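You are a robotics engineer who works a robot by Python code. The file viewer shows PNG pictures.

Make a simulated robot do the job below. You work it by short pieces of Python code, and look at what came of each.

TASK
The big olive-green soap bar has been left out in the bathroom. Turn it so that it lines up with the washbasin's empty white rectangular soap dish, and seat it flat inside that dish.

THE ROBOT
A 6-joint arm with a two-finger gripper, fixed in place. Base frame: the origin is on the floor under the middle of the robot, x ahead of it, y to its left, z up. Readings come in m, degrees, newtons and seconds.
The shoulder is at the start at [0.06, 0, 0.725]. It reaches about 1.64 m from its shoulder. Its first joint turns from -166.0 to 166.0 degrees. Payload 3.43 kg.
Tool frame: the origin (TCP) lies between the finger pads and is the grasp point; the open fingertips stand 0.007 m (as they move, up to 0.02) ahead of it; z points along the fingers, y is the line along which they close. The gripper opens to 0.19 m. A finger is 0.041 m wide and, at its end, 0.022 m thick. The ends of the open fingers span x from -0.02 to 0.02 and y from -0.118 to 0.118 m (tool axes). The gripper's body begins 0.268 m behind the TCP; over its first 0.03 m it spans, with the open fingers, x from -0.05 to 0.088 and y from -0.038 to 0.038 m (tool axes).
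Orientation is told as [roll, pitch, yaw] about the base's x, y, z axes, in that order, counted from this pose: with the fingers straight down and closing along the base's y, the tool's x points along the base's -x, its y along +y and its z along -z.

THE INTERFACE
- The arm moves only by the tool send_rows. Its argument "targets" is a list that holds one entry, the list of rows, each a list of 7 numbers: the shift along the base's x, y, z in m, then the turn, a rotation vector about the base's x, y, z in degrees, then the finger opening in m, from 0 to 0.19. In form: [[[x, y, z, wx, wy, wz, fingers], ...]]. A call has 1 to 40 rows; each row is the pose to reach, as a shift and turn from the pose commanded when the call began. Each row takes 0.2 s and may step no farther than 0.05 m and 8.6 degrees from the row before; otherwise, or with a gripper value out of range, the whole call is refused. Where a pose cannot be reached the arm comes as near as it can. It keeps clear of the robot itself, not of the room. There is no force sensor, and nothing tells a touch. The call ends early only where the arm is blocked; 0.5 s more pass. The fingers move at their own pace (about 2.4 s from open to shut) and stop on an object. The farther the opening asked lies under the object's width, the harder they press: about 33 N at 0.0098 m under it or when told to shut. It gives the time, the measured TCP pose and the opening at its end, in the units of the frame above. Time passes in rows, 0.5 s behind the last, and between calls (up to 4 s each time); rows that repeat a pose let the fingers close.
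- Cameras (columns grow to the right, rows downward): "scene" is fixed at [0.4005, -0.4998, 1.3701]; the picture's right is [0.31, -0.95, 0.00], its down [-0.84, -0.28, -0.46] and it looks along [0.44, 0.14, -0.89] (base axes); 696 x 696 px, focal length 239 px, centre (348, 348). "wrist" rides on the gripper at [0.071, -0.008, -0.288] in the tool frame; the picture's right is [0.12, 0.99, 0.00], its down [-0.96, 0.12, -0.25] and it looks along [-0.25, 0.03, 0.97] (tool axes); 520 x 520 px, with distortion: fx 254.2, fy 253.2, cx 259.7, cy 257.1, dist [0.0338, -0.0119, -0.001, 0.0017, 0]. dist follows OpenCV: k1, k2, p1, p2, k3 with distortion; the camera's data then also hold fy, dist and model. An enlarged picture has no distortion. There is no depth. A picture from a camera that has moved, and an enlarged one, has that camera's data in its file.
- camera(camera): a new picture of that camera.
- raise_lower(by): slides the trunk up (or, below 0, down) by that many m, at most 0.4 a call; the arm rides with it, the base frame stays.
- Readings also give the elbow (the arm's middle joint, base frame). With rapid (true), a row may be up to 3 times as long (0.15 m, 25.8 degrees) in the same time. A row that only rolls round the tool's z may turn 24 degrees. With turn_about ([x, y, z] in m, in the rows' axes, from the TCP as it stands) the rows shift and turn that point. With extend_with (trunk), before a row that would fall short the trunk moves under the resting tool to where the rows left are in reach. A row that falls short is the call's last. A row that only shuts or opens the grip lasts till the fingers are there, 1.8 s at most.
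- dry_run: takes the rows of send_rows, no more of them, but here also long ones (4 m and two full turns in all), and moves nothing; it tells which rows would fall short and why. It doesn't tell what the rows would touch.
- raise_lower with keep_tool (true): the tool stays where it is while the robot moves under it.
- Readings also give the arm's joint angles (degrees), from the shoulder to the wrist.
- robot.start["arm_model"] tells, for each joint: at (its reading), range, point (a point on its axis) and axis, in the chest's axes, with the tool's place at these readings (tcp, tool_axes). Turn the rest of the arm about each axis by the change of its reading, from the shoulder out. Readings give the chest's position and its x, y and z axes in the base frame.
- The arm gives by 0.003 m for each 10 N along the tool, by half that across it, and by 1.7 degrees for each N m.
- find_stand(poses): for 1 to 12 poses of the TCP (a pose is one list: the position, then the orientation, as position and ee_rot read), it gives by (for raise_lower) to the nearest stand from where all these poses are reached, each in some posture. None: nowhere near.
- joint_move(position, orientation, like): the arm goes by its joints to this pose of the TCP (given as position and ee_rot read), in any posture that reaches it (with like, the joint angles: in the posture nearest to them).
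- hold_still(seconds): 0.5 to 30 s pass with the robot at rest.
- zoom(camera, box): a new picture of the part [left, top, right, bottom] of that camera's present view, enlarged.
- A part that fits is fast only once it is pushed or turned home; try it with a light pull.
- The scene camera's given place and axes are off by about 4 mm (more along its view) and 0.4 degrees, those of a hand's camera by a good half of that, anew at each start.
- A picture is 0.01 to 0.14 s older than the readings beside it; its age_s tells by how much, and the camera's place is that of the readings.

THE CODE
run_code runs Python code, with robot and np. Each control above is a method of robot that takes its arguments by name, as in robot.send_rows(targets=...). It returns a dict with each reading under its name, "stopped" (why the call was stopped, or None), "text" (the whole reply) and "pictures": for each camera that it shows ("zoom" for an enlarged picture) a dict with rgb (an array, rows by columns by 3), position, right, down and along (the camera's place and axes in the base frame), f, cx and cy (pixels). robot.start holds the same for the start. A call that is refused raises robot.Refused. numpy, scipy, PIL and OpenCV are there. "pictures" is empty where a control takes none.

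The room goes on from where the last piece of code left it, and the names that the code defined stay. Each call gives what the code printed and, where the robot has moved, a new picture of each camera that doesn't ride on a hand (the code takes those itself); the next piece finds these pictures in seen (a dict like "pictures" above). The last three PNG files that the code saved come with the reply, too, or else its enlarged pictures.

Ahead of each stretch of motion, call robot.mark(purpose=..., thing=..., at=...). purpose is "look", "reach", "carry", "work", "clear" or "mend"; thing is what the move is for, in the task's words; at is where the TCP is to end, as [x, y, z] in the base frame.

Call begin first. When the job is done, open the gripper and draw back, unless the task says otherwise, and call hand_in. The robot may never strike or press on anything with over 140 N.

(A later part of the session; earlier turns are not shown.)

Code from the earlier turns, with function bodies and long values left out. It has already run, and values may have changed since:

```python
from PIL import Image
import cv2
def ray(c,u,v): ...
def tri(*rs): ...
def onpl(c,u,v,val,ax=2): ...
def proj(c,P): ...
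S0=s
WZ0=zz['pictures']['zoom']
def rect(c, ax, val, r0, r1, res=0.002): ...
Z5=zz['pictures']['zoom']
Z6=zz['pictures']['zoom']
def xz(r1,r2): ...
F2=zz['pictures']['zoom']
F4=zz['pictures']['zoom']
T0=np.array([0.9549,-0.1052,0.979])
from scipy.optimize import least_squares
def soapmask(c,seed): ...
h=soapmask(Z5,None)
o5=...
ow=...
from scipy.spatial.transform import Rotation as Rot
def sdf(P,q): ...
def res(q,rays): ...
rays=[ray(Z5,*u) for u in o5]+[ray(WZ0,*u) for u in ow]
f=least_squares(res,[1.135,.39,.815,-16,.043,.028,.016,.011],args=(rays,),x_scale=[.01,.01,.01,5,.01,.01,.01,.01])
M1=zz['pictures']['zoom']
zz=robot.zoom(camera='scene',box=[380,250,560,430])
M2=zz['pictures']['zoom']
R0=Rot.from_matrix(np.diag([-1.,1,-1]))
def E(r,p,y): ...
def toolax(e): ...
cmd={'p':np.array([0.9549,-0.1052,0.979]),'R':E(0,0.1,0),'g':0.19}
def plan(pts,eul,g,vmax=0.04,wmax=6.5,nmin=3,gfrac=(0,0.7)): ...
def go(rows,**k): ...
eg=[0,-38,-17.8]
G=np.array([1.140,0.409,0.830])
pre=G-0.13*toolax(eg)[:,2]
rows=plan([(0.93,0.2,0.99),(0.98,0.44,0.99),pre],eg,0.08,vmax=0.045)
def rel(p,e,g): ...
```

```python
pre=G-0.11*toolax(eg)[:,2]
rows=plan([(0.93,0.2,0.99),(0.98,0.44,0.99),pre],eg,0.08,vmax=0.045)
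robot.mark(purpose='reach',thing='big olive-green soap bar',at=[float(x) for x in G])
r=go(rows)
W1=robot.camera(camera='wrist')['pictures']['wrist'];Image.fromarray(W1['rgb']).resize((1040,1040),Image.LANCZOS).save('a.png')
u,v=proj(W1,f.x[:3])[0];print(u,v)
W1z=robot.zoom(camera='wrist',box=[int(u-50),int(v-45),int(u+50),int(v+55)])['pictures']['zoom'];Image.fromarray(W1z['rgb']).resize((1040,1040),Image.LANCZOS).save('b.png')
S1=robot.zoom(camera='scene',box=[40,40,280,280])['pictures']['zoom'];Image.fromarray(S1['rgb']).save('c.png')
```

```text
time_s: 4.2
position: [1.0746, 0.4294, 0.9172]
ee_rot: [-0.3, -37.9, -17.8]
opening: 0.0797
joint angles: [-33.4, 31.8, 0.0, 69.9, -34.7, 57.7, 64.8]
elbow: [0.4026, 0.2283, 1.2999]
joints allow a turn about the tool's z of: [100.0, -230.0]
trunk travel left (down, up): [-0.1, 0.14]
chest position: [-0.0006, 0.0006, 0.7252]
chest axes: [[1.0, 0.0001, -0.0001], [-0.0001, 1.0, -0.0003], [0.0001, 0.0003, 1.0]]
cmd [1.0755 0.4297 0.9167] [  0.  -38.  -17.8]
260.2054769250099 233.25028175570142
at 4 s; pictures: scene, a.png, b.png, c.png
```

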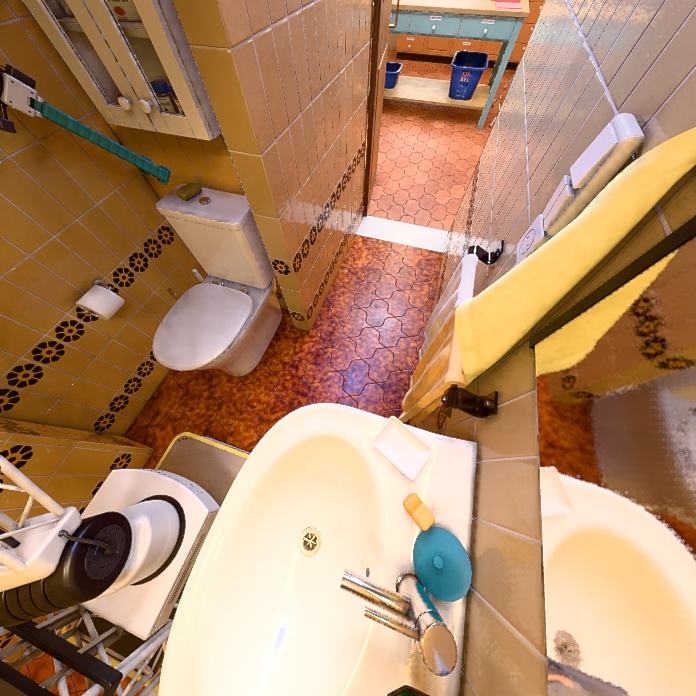

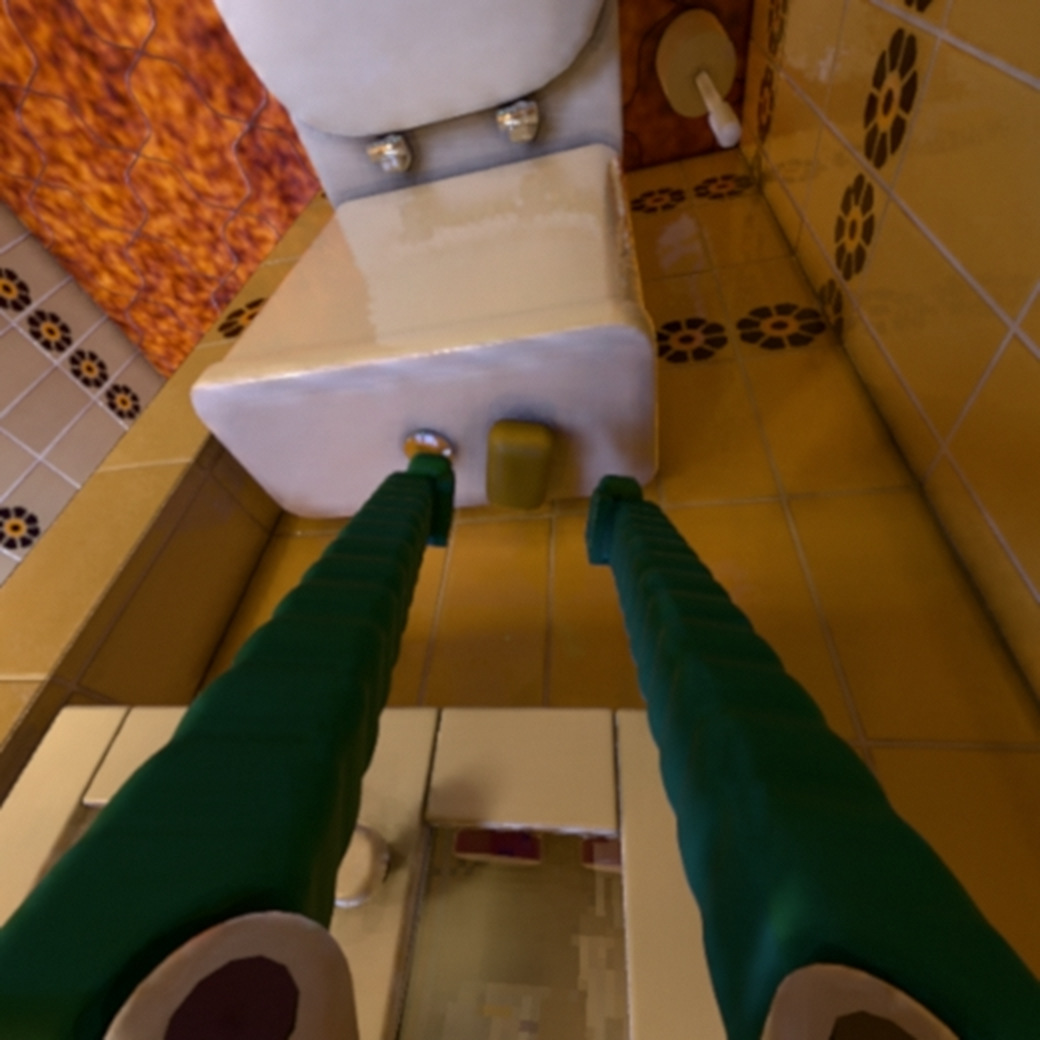

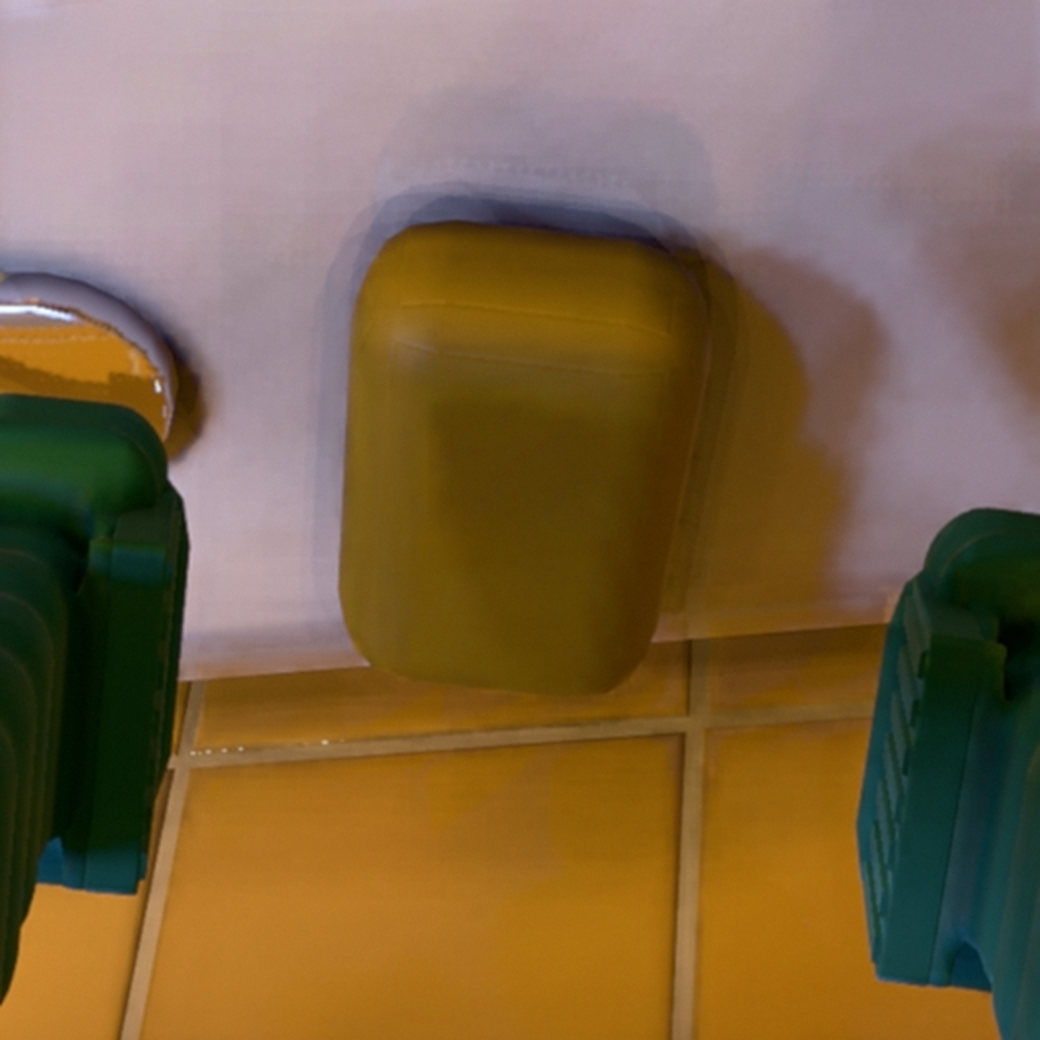

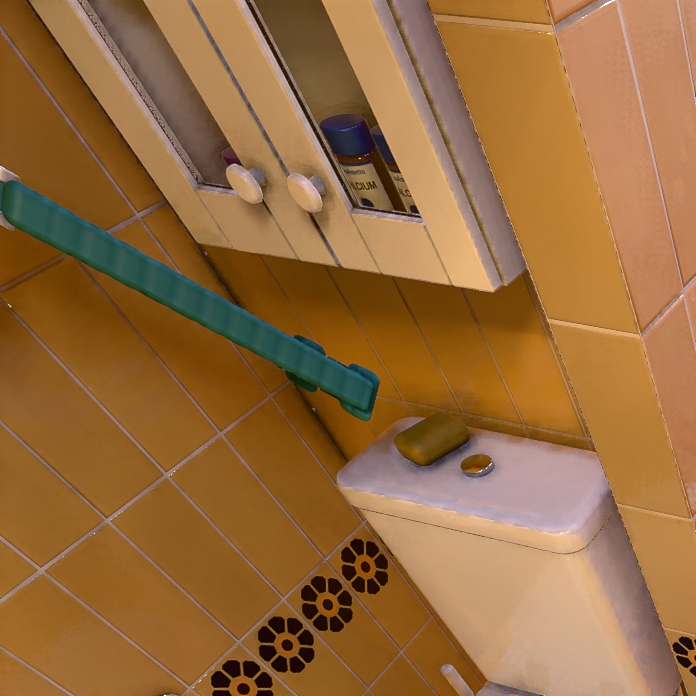

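```python
o1=[(450,221),(410,229),(380,252),(357,300),(348,380),(343,480),(339,585),(348,630),(372,665),(420,681),(500,690),(580,695),(610,690),(640,662),(660,610),(680,500),(700,390),(709,320),(700,285),(675,258),(630,241),(540,230)]
rays1=[ray(W1z,u/2,v/2) for u,v in o1]
for nm,rr in [('all',rays+rays1),('wrist only',[ray(WZ0,*u) for u in ow]+rays1),('scene+w1',[ray(Z5,*u) for u in o5]+rays1)]:
    f2=least_squares(res,f.x,args=(rr,),x_scale=[.01,.01,.01,5,.01,.01,.01,.01]);print(nm,f2.x,np.std(f2.fun))
    if nm=='all':q=f2.x
print('cab corner',tri(ray(S1,497,291),ray(W1,62/2,707/2)))
print('cab door joint',tri(ray(S1,231,248),ray(W1,615/2,710/2)))
print('knob',tri(ray(S1,243,183),ray(W1,345/2,868/2)))
print('button edge',onpl(W1z,172/2,400/2,0.804),onpl(W1z,30/2,298/2,0.804),onpl(W1z,30/2,273/2,0.797))
F5=robot.zoom(camera='scene',box=[125,140,185,200])['pictures']['zoom']
Tp=np.array(r['position']);Ax=toolax(r['ee_rot'])
im=F5['rgb'].copy()
for y in (-0.04,-0.062):
    pts=np.array([[x,y,z] for x,z in [(-.02,-.02),(-.02,.018),(.02,.018),(.02,-.02)]])@Ax.T+Tp
    cv2.polylines(im,[proj(F5,pts).round().astype(np.int32)],True,(255,255,255) if y==-.04 else (255,0,0),1)
Image.fromarray(np.hstack([F5['rgb'],im])).save('a.png')
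F6=robot.zoom(camera='wrist',box=[195,205,335,345])['pictures']['zoom']
im=cv2.resize(F6['rgb'],None,fx=2,fy=2,interpolation=cv2.INTER_CUBIC)
for y in (-0.04,0.04):
    pts=np.array([[x,y,z] for x,z in [(-.0175,-.025),(-.0175,.015),(.0175,.015),(.0175,-.025)]])@Ax.T+Tp
    cv2.polylines(im,[(2*proj(F6,pts)).round().astype(np.int32)],True,(255,255,255),1)
Image.fromarray(im).save('b.png')
```

```text
all [  1.1439   0.407    0.8132 -17.445    0.0451   0.0267   0.0157   0.0144] 0.00036059720615942486
wrist only [  1.1441   0.4069   0.8132 -17.2738   0.045    0.0267   0.0158   0.0145] 0.0003245568836513659
scene+w1 [  1.1437   0.407    0.8132 -17.5309   0.0452   0.0267   0.0156   0.0144] 0.0003267159165835962
cab corner (array([1.0984, 0.1529, 1.024 ]), [0.0016, 0.0016])
cab door joint (array([1.0925, 0.4801, 1.0247]), [0.0005, 0.0005])
knob (array([1.071 , 0.3762, 1.0919]), [0.0007, 0.0007])
button edge [1.1295 0.3529 0.804 ] [1.105  0.3378 0.804 ] [1.1059 0.336  0.797 ]
at 4 s; pictures: a.png, b.png
```

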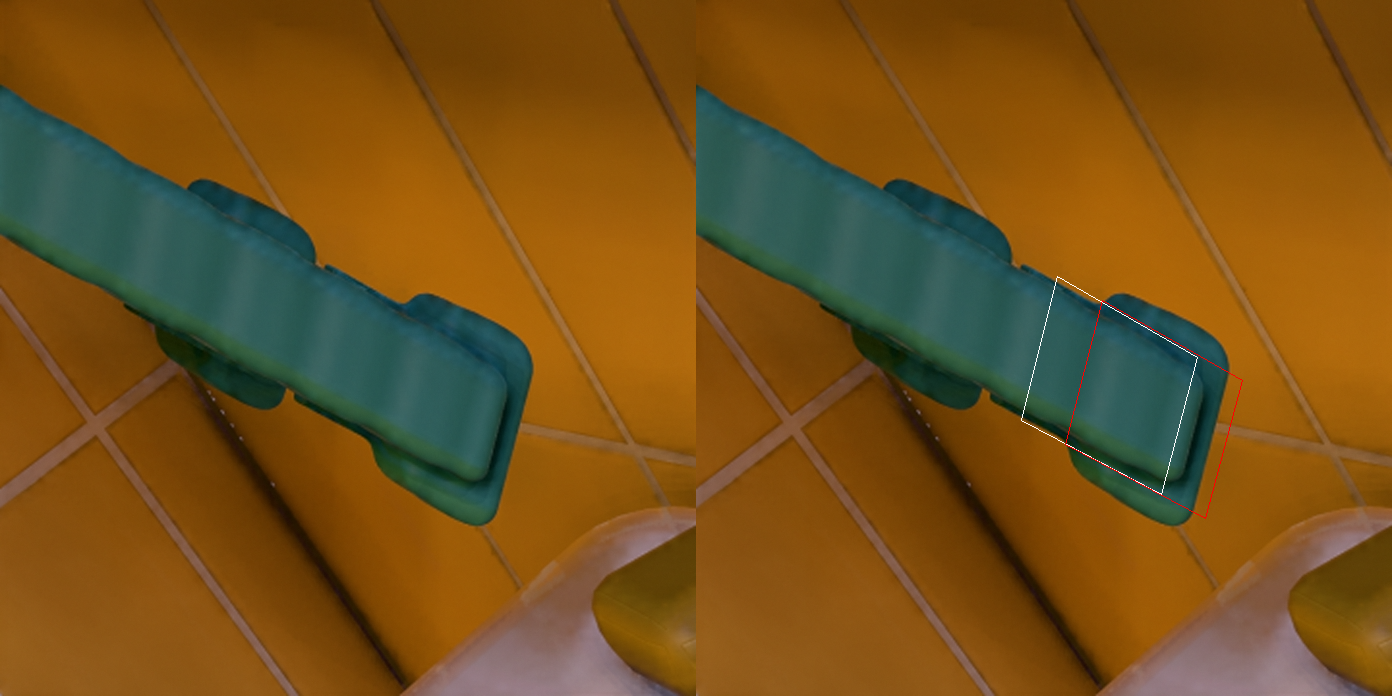

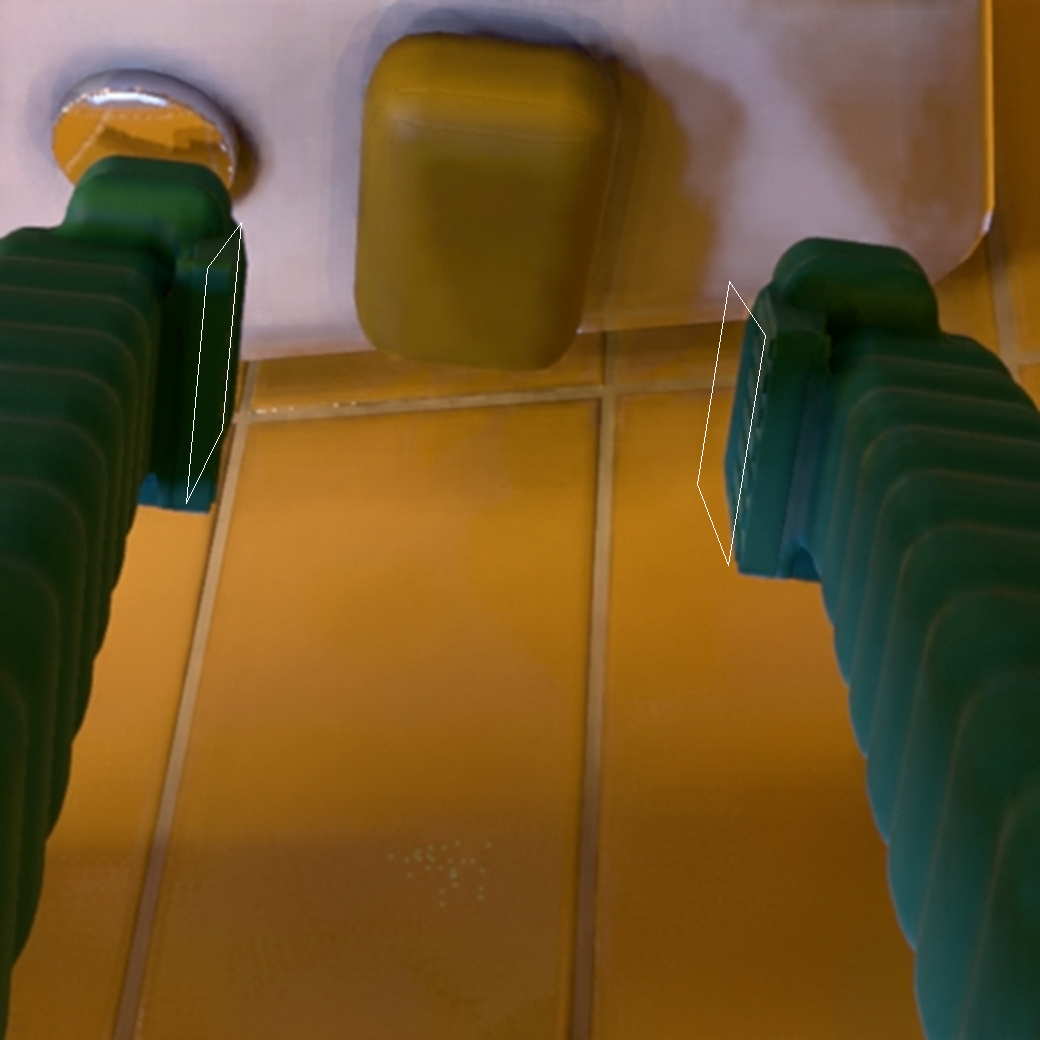

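```python
eg=[0,-38,-17.4];G=np.array([1.1478,0.4035,0.8280])
rows=plan([G-0.04*toolax(eg)[:,2],G],eg,0.068,vmax=0.025,gfrac=(0,0.4))
print(len(rows))
robot.mark(purpose='reach',thing='big olive-green soap bar',at=[float(x) for x in G])
r=go(rows)
W2z=robot.zoom(camera='wrist',box=[195,195,335,335])['pictures']['zoom'];Image.fromarray(W2z['rgb']).resize((1040,1040),Image.LANCZOS).save('a.png')
S2=robot.zoom(camera='scene',box=[160,160,220,220])['pictures']['zoom'];Image.fromarray(S2['rgb']).save('b.png')
```

```text
7
time_s: 6.1
position: [1.1477, 0.4042, 0.8279]
ee_rot: [0.1, -38.3, -17.5]
opening: 0.0676
joint angles: [-29.7, 37.2, 0.0, 69.9, -35.9, 50.7, 64.9]
elbow: [0.4645, 0.2334, 1.2601]
joints allow a turn about the tool's z of: [100.0, -230.0]
trunk travel left (down, up): [-0.1, 0.14]
chest position: [-0.0007, 0.0006, 0.7252]
chest axes: [[1.0, 0.0, -0.0001], [0.0, 1.0, -0.0002], [0.0001, 0.0002, 1.0]]
cmd [1.1478 0.4035 0.828 ] [ -0.  -38.  -17.4]
at 6 s; pictures: scene, a.png, b.png
```

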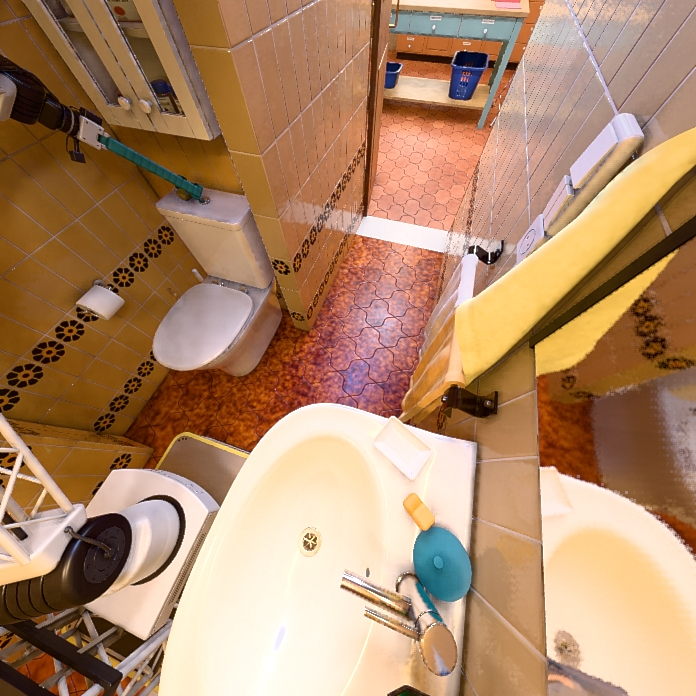

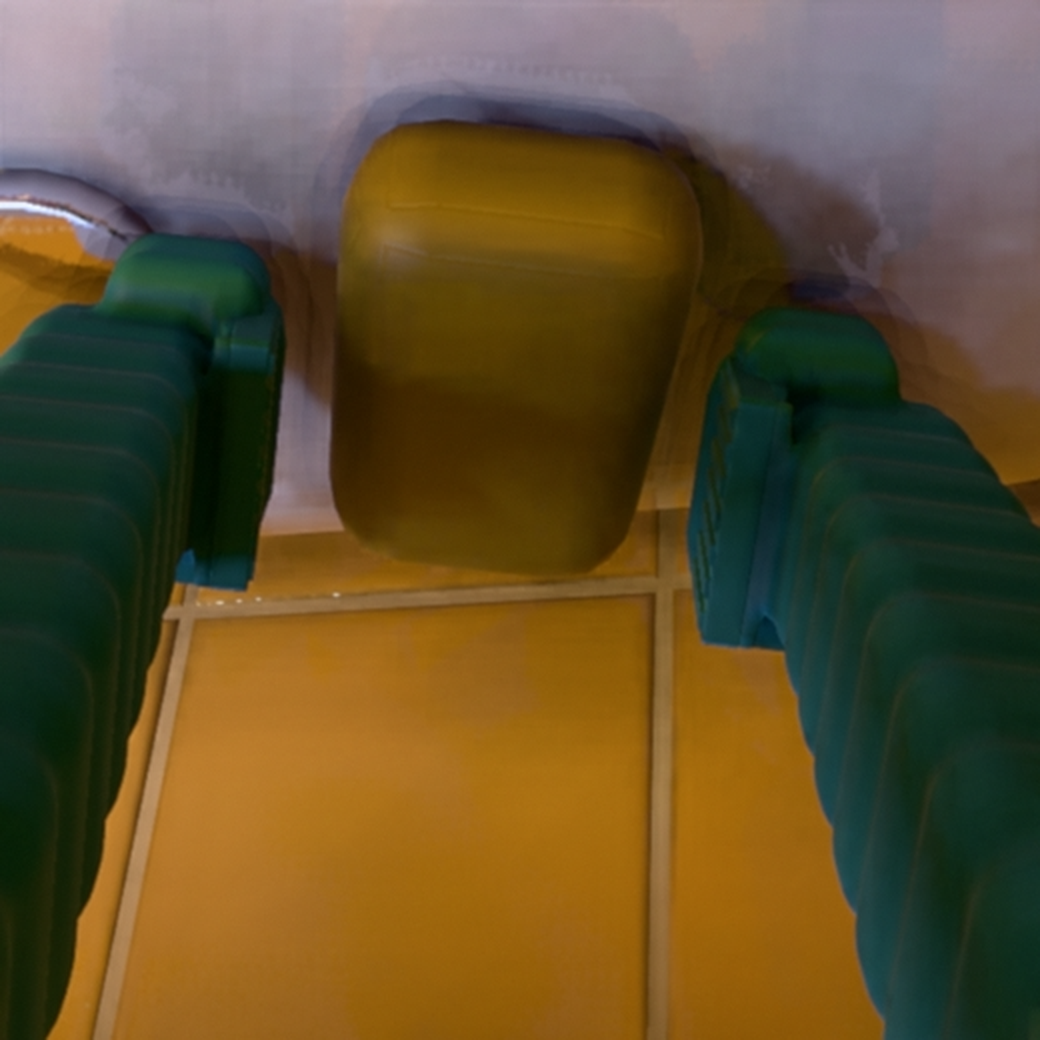

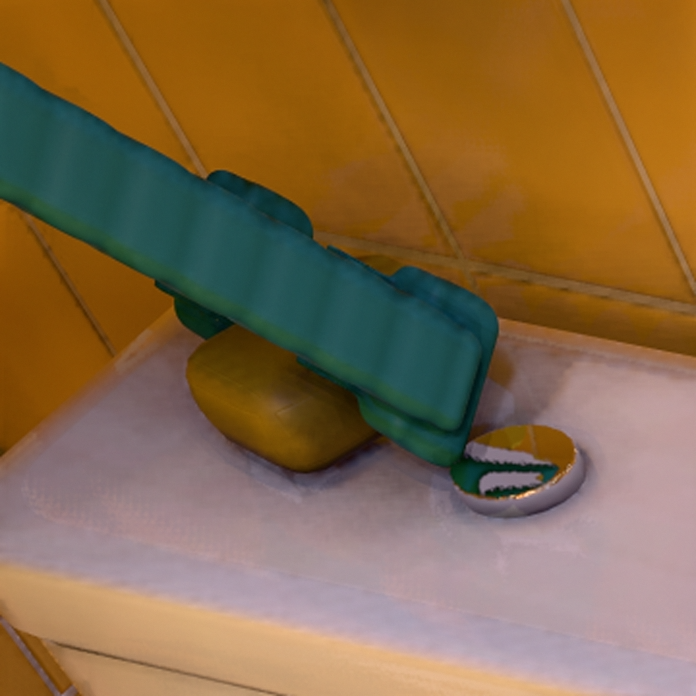

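```python
r=go([[0,0,0,0,0,0,0.046]])
W3z=robot.zoom(camera='wrist',box=[195,195,335,335])['pictures']['zoom'];Image.fromarray(W3z['rgb']).resize((1040,1040),Image.LANCZOS).save('a.png')
S3=robot.zoom(camera='scene',box=[160,160,220,220])['pictures']['zoom'];Image.fromarray(S3['rgb']).save('b.png')
rg=r
```

```text
time_s: 7.5
position: [1.1478, 0.4044, 0.8276]
ee_rot: [0.1, -38.3, -17.5]
opening: 0.0539
joint angles: [-29.7, 37.2, 0.0, 69.9, -35.9, 50.7, 65.0]
elbow: [0.4669, 0.23, 1.2603]
joints allow a turn about the tool's z of: [100.0, -230.0]
trunk travel left (down, up): [-0.1, 0.14]
chest position: [-0.0006, 0.0006, 0.7252]
chest axes: [[1.0, -0.0001, -0.0001], [0.0001, 1.0, -0.0002], [0.0001, 0.0002, 1.0]]
cmd [1.1478 0.4035 0.828 ] [ -0.  -38.  -17.4]
at 8 s; pictures: scene, a.png, b.png
```

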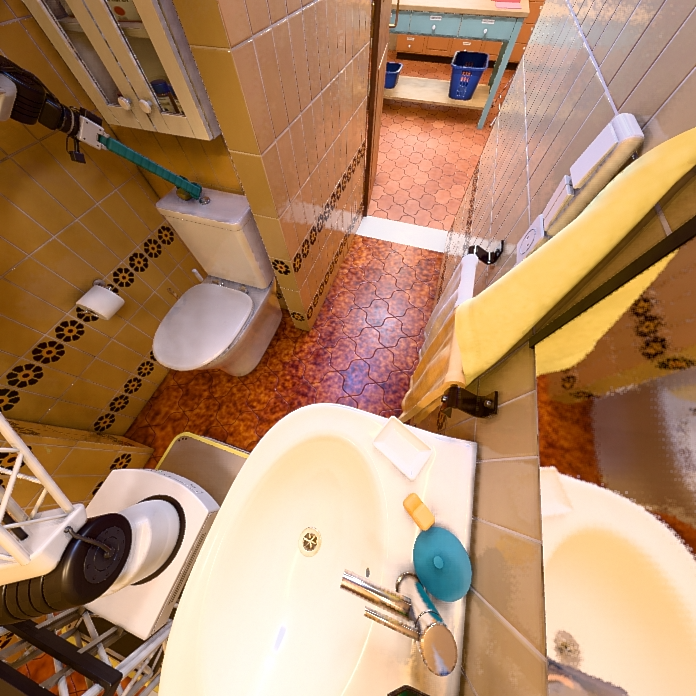

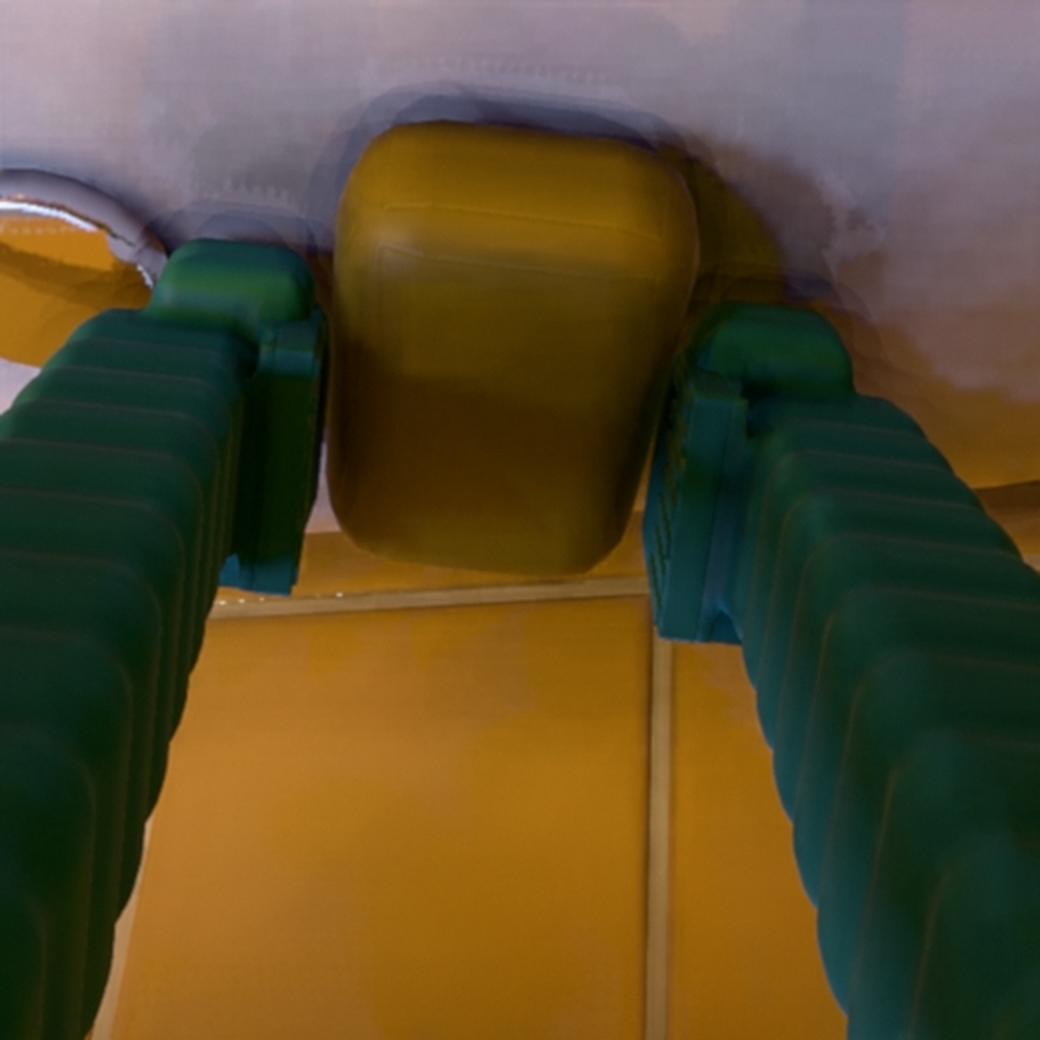

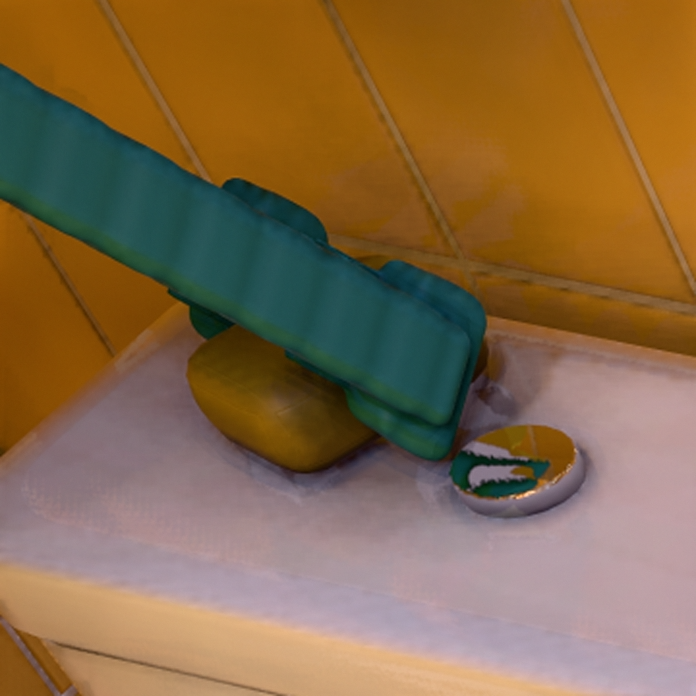

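```python
L=G+np.array([-0.03,0.009,0.05])
robot.mark(purpose='carry',thing='big olive-green soap bar',at=[0.476,-0.588,0.86])
r=go(plan([G+[0,0,0.025],L],eg,0.046,vmax=0.02))
W4z=robot.zoom(camera='wrist',box=[195,195,335,335])['pictures']['zoom'];Image.fromarray(np.hstack([W3z['rgb'],W4z['rgb']])).save('a.png')
S4=robot.zoom(camera='scene',box=[145,140,215,210])['pictures']['zoom'];Image.fromarray(S4['rgb']).save('b.png')
```

```text
time_s: 8.9
position: [1.1161, 0.4127, 0.8768]
ee_rot: [0.1, -38.3, -17.5]
opening: 0.0539
joint angles: [-31.1, 34.4, 0.0, 69.7, -35.0, 54.0, 64.1]
elbow: [0.4341, 0.2293, 1.2815]
joints allow a turn about the tool's z of: [100.0, -230.0]
trunk travel left (down, up): [-0.1, 0.14]
chest position: [-0.0006, 0.0006, 0.7252]
chest axes: [[1.0, 0.0, -0.0002], [0.0, 1.0, -0.0003], [0.0002, 0.0003, 1.0]]
cmd [1.1178 0.4125 0.878 ] [ -0.  -38.  -17.4]
at 9 s; pictures: scene, a.png, b.png
```

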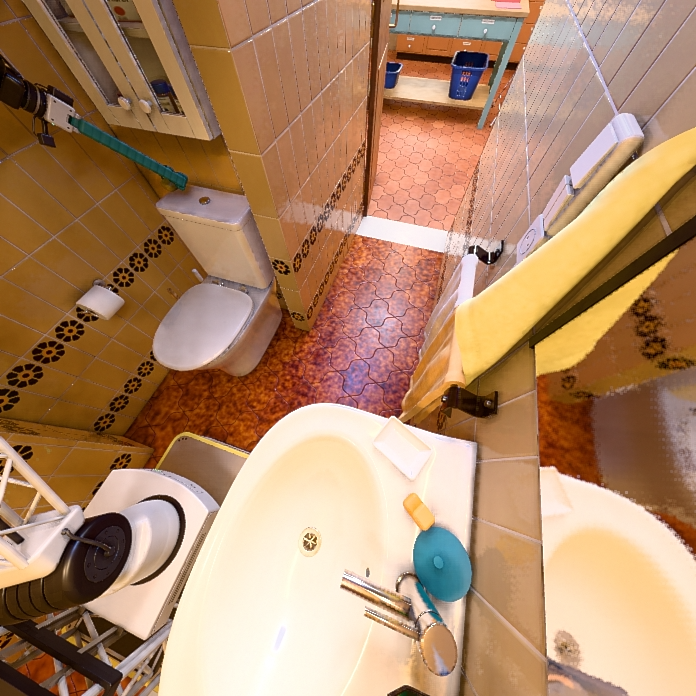

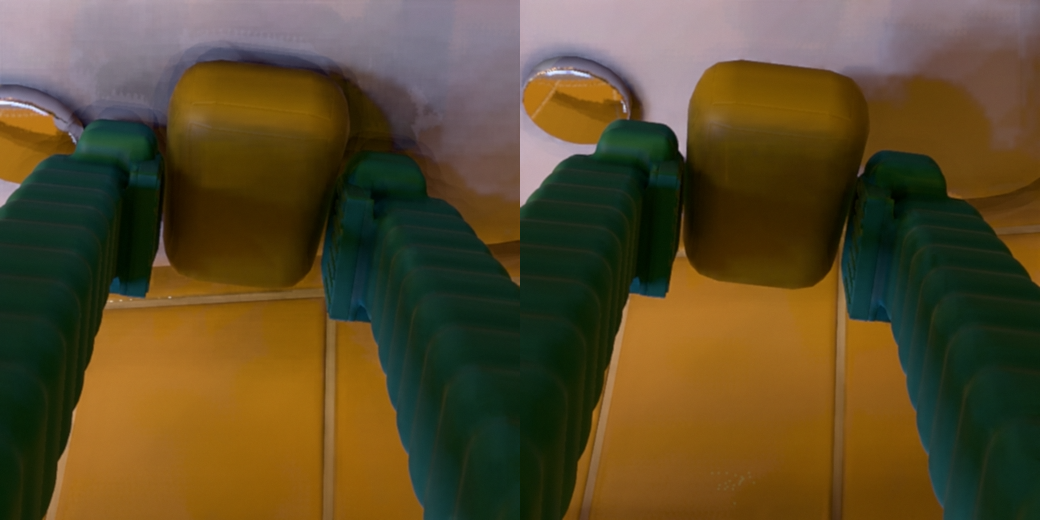

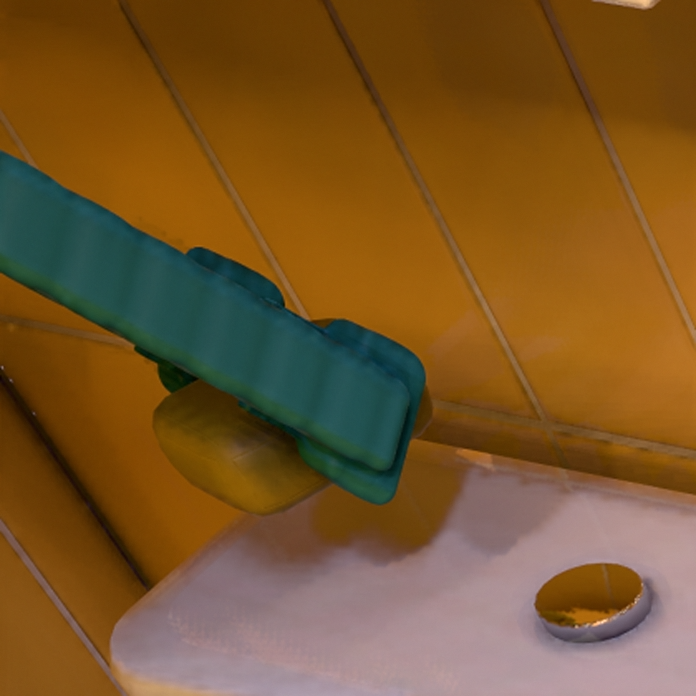

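```python
print('bracket',onpl(S0,495,403,-0.742,1),onpl(S0,445,400,-0.66,1))
ep=[0,-38,-113.6];H=np.array([0.478,-0.583,0.965])
rows=plan([(0.92,0.46,0.98),(0.74,0.0,1.02),(0.55,-0.42,1.0),H],ep,0.046,vmax=0.047)
print(len(rows));print((np.array(rows)[:,:3]+cmd['p'])[::3])
d=robot.dry_run(targets=[rows])['text'];print(d)
if 'every row' in d:
    r=go(rows)
    W5=robot.camera(camera='wrist')['pictures']['wrist'];Image.fromarray(W5['rgb']).resize((1040,1040),Image.LANCZOS).save('a.png')
    u,v=proj(W5,[0.476,-0.588,0.845])[0];print(u,v)
    W5z=robot.zoom(camera='wrist',box=[int(u-55),int(v-55),int(u+55),int(v+55)])['pictures']['zoom'];Image.fromarray(W5z['rgb']).resize((1040,1040),Image.LANCZOS).save('b.png')
    S5=robot.zoom(camera='scene',box=[350,390,470,510])['pictures']['zoom'];Image.fromarray(S5['rgb']).save('c.png')
```

```text
bracket [ 0.6074 -0.742   0.8946] [ 0.5998 -0.66    0.849 ]
36
[[ 1.1055  0.4147  0.8842]
 [ 1.0501  0.4076  0.9105]
 [ 0.9802  0.3622  0.9388]
 [ 0.9099  0.2822  0.9616]
 [ 0.8423  0.1796  0.9782]
 [ 0.7775  0.0634  0.989 ]
 [ 0.716  -0.0591  0.9948]
 [ 0.6582 -0.1815  0.9962]
 [ 0.6051 -0.2978  0.9936]
 [ 0.5583 -0.4024  0.9877]
 [ 0.5194 -0.4898  0.9796]
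 [ 0.4905 -0.5547  0.9704]]
every row is in reach
time_s: 16.6
position: [0.4779, -0.5832, 0.9641]
ee_rot: [-0.4, -38.4, -113.6]
opening: 0.0539
joint angles: [33.7, 6.7, 0.0, 103.5, -41.2, 68.4, 95.3]
elbow: [0.167, -0.0734, 1.4238]
joints allow a turn about the tool's z of: [70.0, -260.0]
trunk travel left (down, up): [-0.1, 0.14]
chest position: [-0.0007, 0.0004, 0.7252]
chest axes: [[1.0, 0.0, -0.0001], [0.0, 1.0, 0.0], [0.0001, 0.0, 1.0]]
cmd [ 0.478 -0.583  0.965] [   0.   -38.  -113.6]
265.94465782257 193.96208368266053
at 17 s; pictures: scene, a.png, b.png, c.png
```

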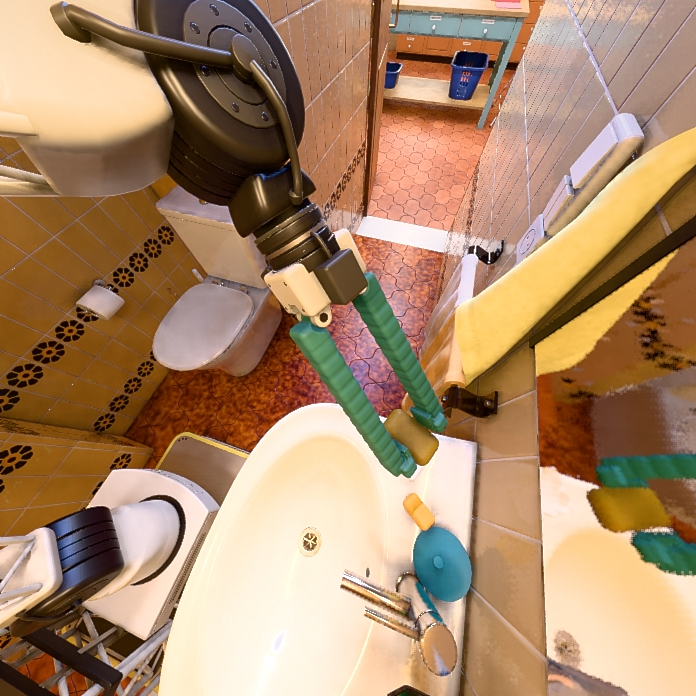

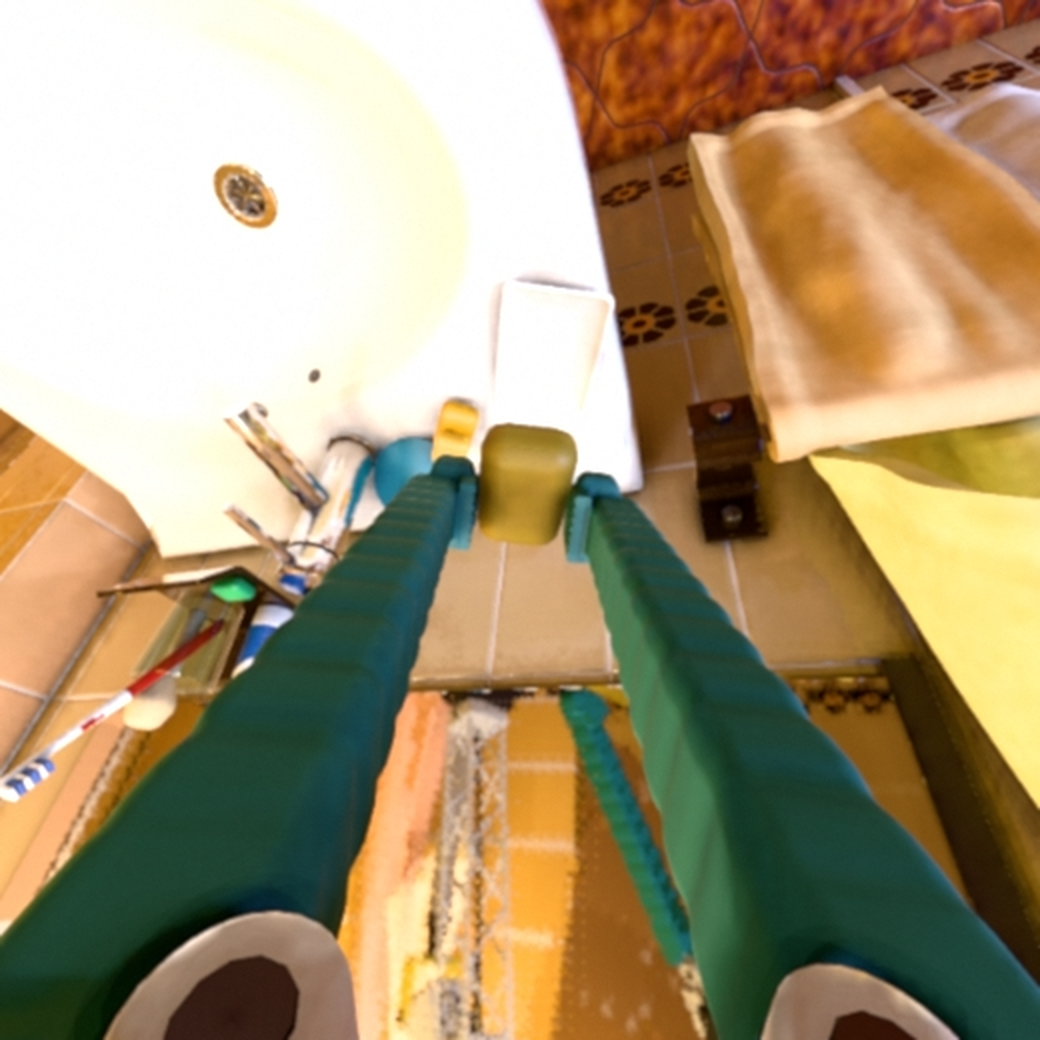

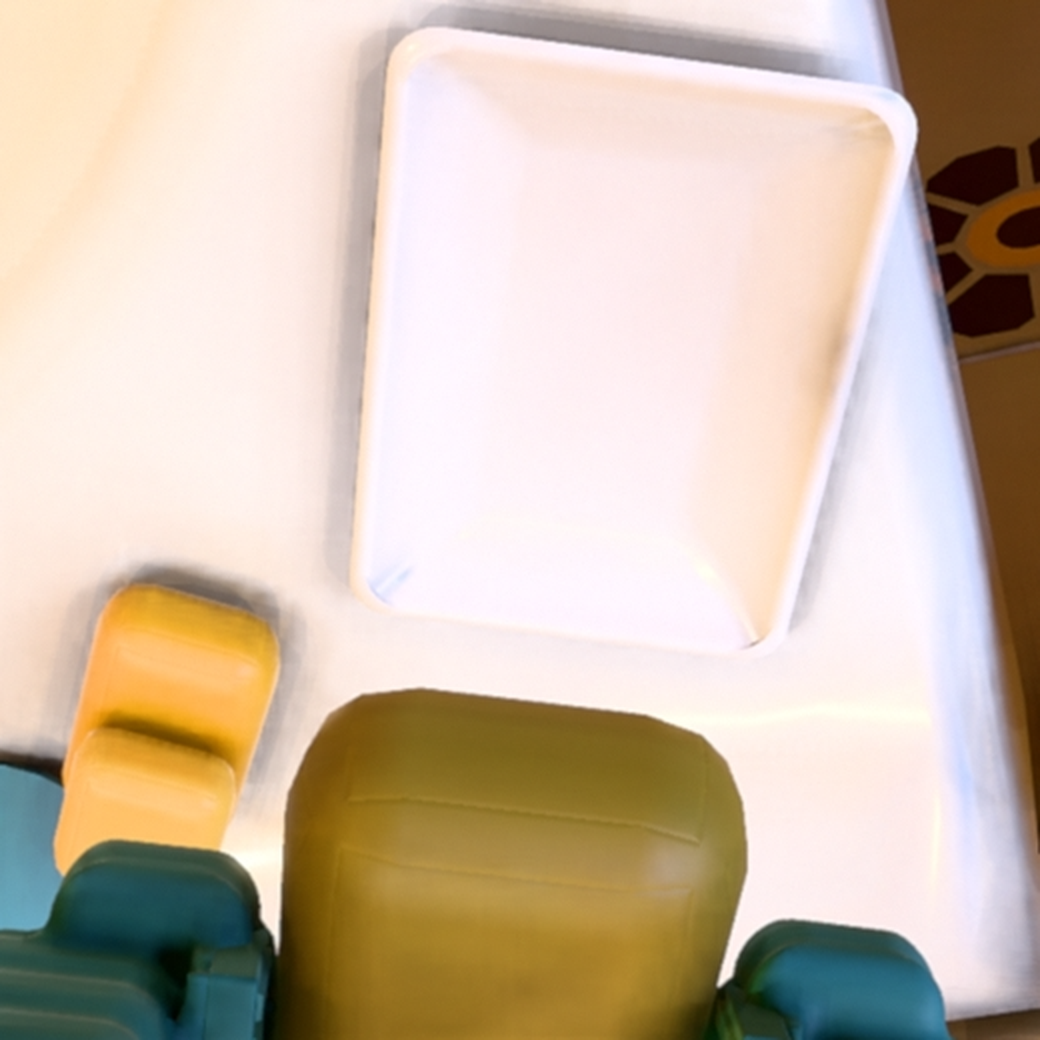

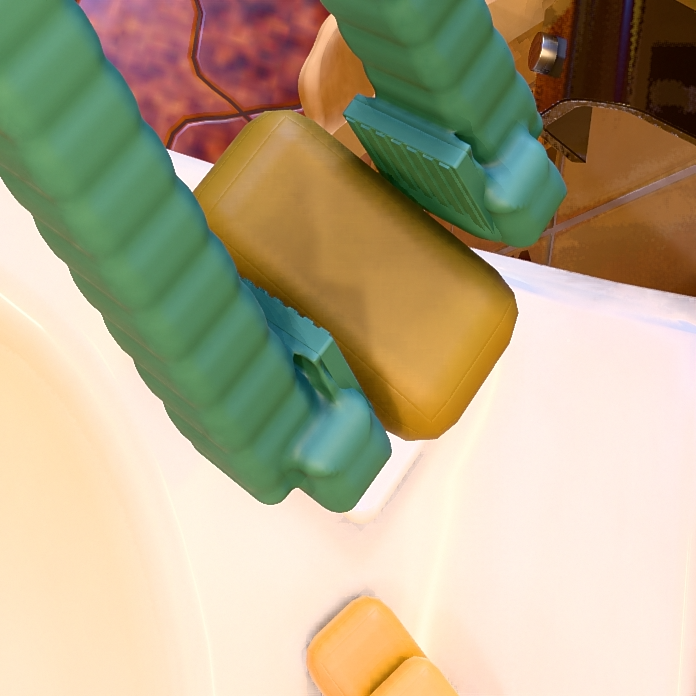

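```python
rh=r
ew={'n':[(440,28),(660,57),(870,86)],'l':[(388,80),(371,300),(352,570)],'r':[(914,150),(855,380),(790,615)],'f':[(400,615),(560,634),(735,653)]}
es={'r':[(290,96),(450,231),(605,362)],'n':[(245,97),(165,198),(88,295)],'l':[(95,343),(250,487),(412,637)],'f':[(462,634),(540,520),(615,405)]}
def rres(p,sets):
    cx,cy,z,yaw,a,b=p[:6];c,s_=np.cos(np.radians(yaw)),np.sin(np.radians(yaw));out=[]
    for cam,ed,k in sets:
        for nm,L_ in ed.items():
            for u,v in L_:
                P=onpl(cam,u*k,v*k,z)[:2]-[cx,cy];x,y=P@[c,s_],P@[-s_,c]
                out.append({'f':x-a,'n':-x-a,'r':y-b,'l':-y-b}[nm])
    return np.array(out)
fd=least_squares(rres,[.476,-.588,.845,-113.6,.053,.036],args=([(W5z,ew,.5),(Z6,es,1)],),x_scale=[.01,.01,.01,5,.01,.01]);print(fd.x,fd.fun.std())
for nm,st in [('w',(W5z,ew,.5)),('s',(Z6,es,1))]:
    for z in (fd.x[2]-.005,fd.x[2],fd.x[2]+.005):
        g=least_squares(lambda p:rres([p[0],p[1],z,*p[2:]],[st]),[.476,-.588,-113.6,.053,.036],x_scale=[.01,.01,5,.01,.01]);print(nm,round(z,4),g.x,g.fun.std())
def enh(im,lo=185): return np.clip((im.astype(float)-lo)/(255-lo)*255,0,255).astype(np.uint8)
zc=fd.x[2]
def rectd(c,z,res=0.0002,n=700):
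    cx,cy,_,yaw=fd.x[:4];c_,s_=np.cos(np.radians(yaw)),np.sin(np.radians(yaw))
    a=(np.arange(n)-n/2)*res;Y,X=np.meshgrid(a,a)
    P=np.stack([cx+X*c_-Y*s_,cy+X*s_+Y*c_,np.full_like(X,z)],-1)
    uv=proj(c,P.reshape(-1,3)).reshape(n,n,2).astype(np.float32)
    return cv2.remap(c['rgb'],uv[...,0],uv[...,1],cv2.INTER_CUBIC)
Image.fromarray(np.hstack([enh(rectd(W5z,zc)),enh(rectd(Z6,zc))])).save('a.png')
W6z=robot.zoom(camera='wrist',box=[195,195,335,335])['pictures']['zoom'];Image.fromarray(W6z['rgb']).resize((1040,1040),Image.LANCZOS).save('b.png')
```

```text
[   0.4841   -0.5987    0.7955 -113.6929    0.0577    0.0413] 0.0007981730412205389
w 0.7905 [   0.4823   -0.6017 -113.7624    0.0578    0.0414] 0.00026991869120210224
w 0.7955 [   0.4834   -0.5984 -113.7624    0.057     0.0408] 0.00026610582241488623
w 0.8005 [   0.4846   -0.5951 -113.7624    0.0562    0.0402] 0.00026229295362768524
s 0.7905 [   0.4854   -0.5999 -113.6845    0.0588    0.0422] 0.00010533681648231308
s 0.7955 [   0.4847   -0.5991 -113.6845    0.0583    0.0419] 0.00010442804713020086
s 0.8005 [   0.4839   -0.5982 -113.6845    0.0578    0.0415] 0.00010351927777806625
at 17 s; pictures: a.png, b.png
```

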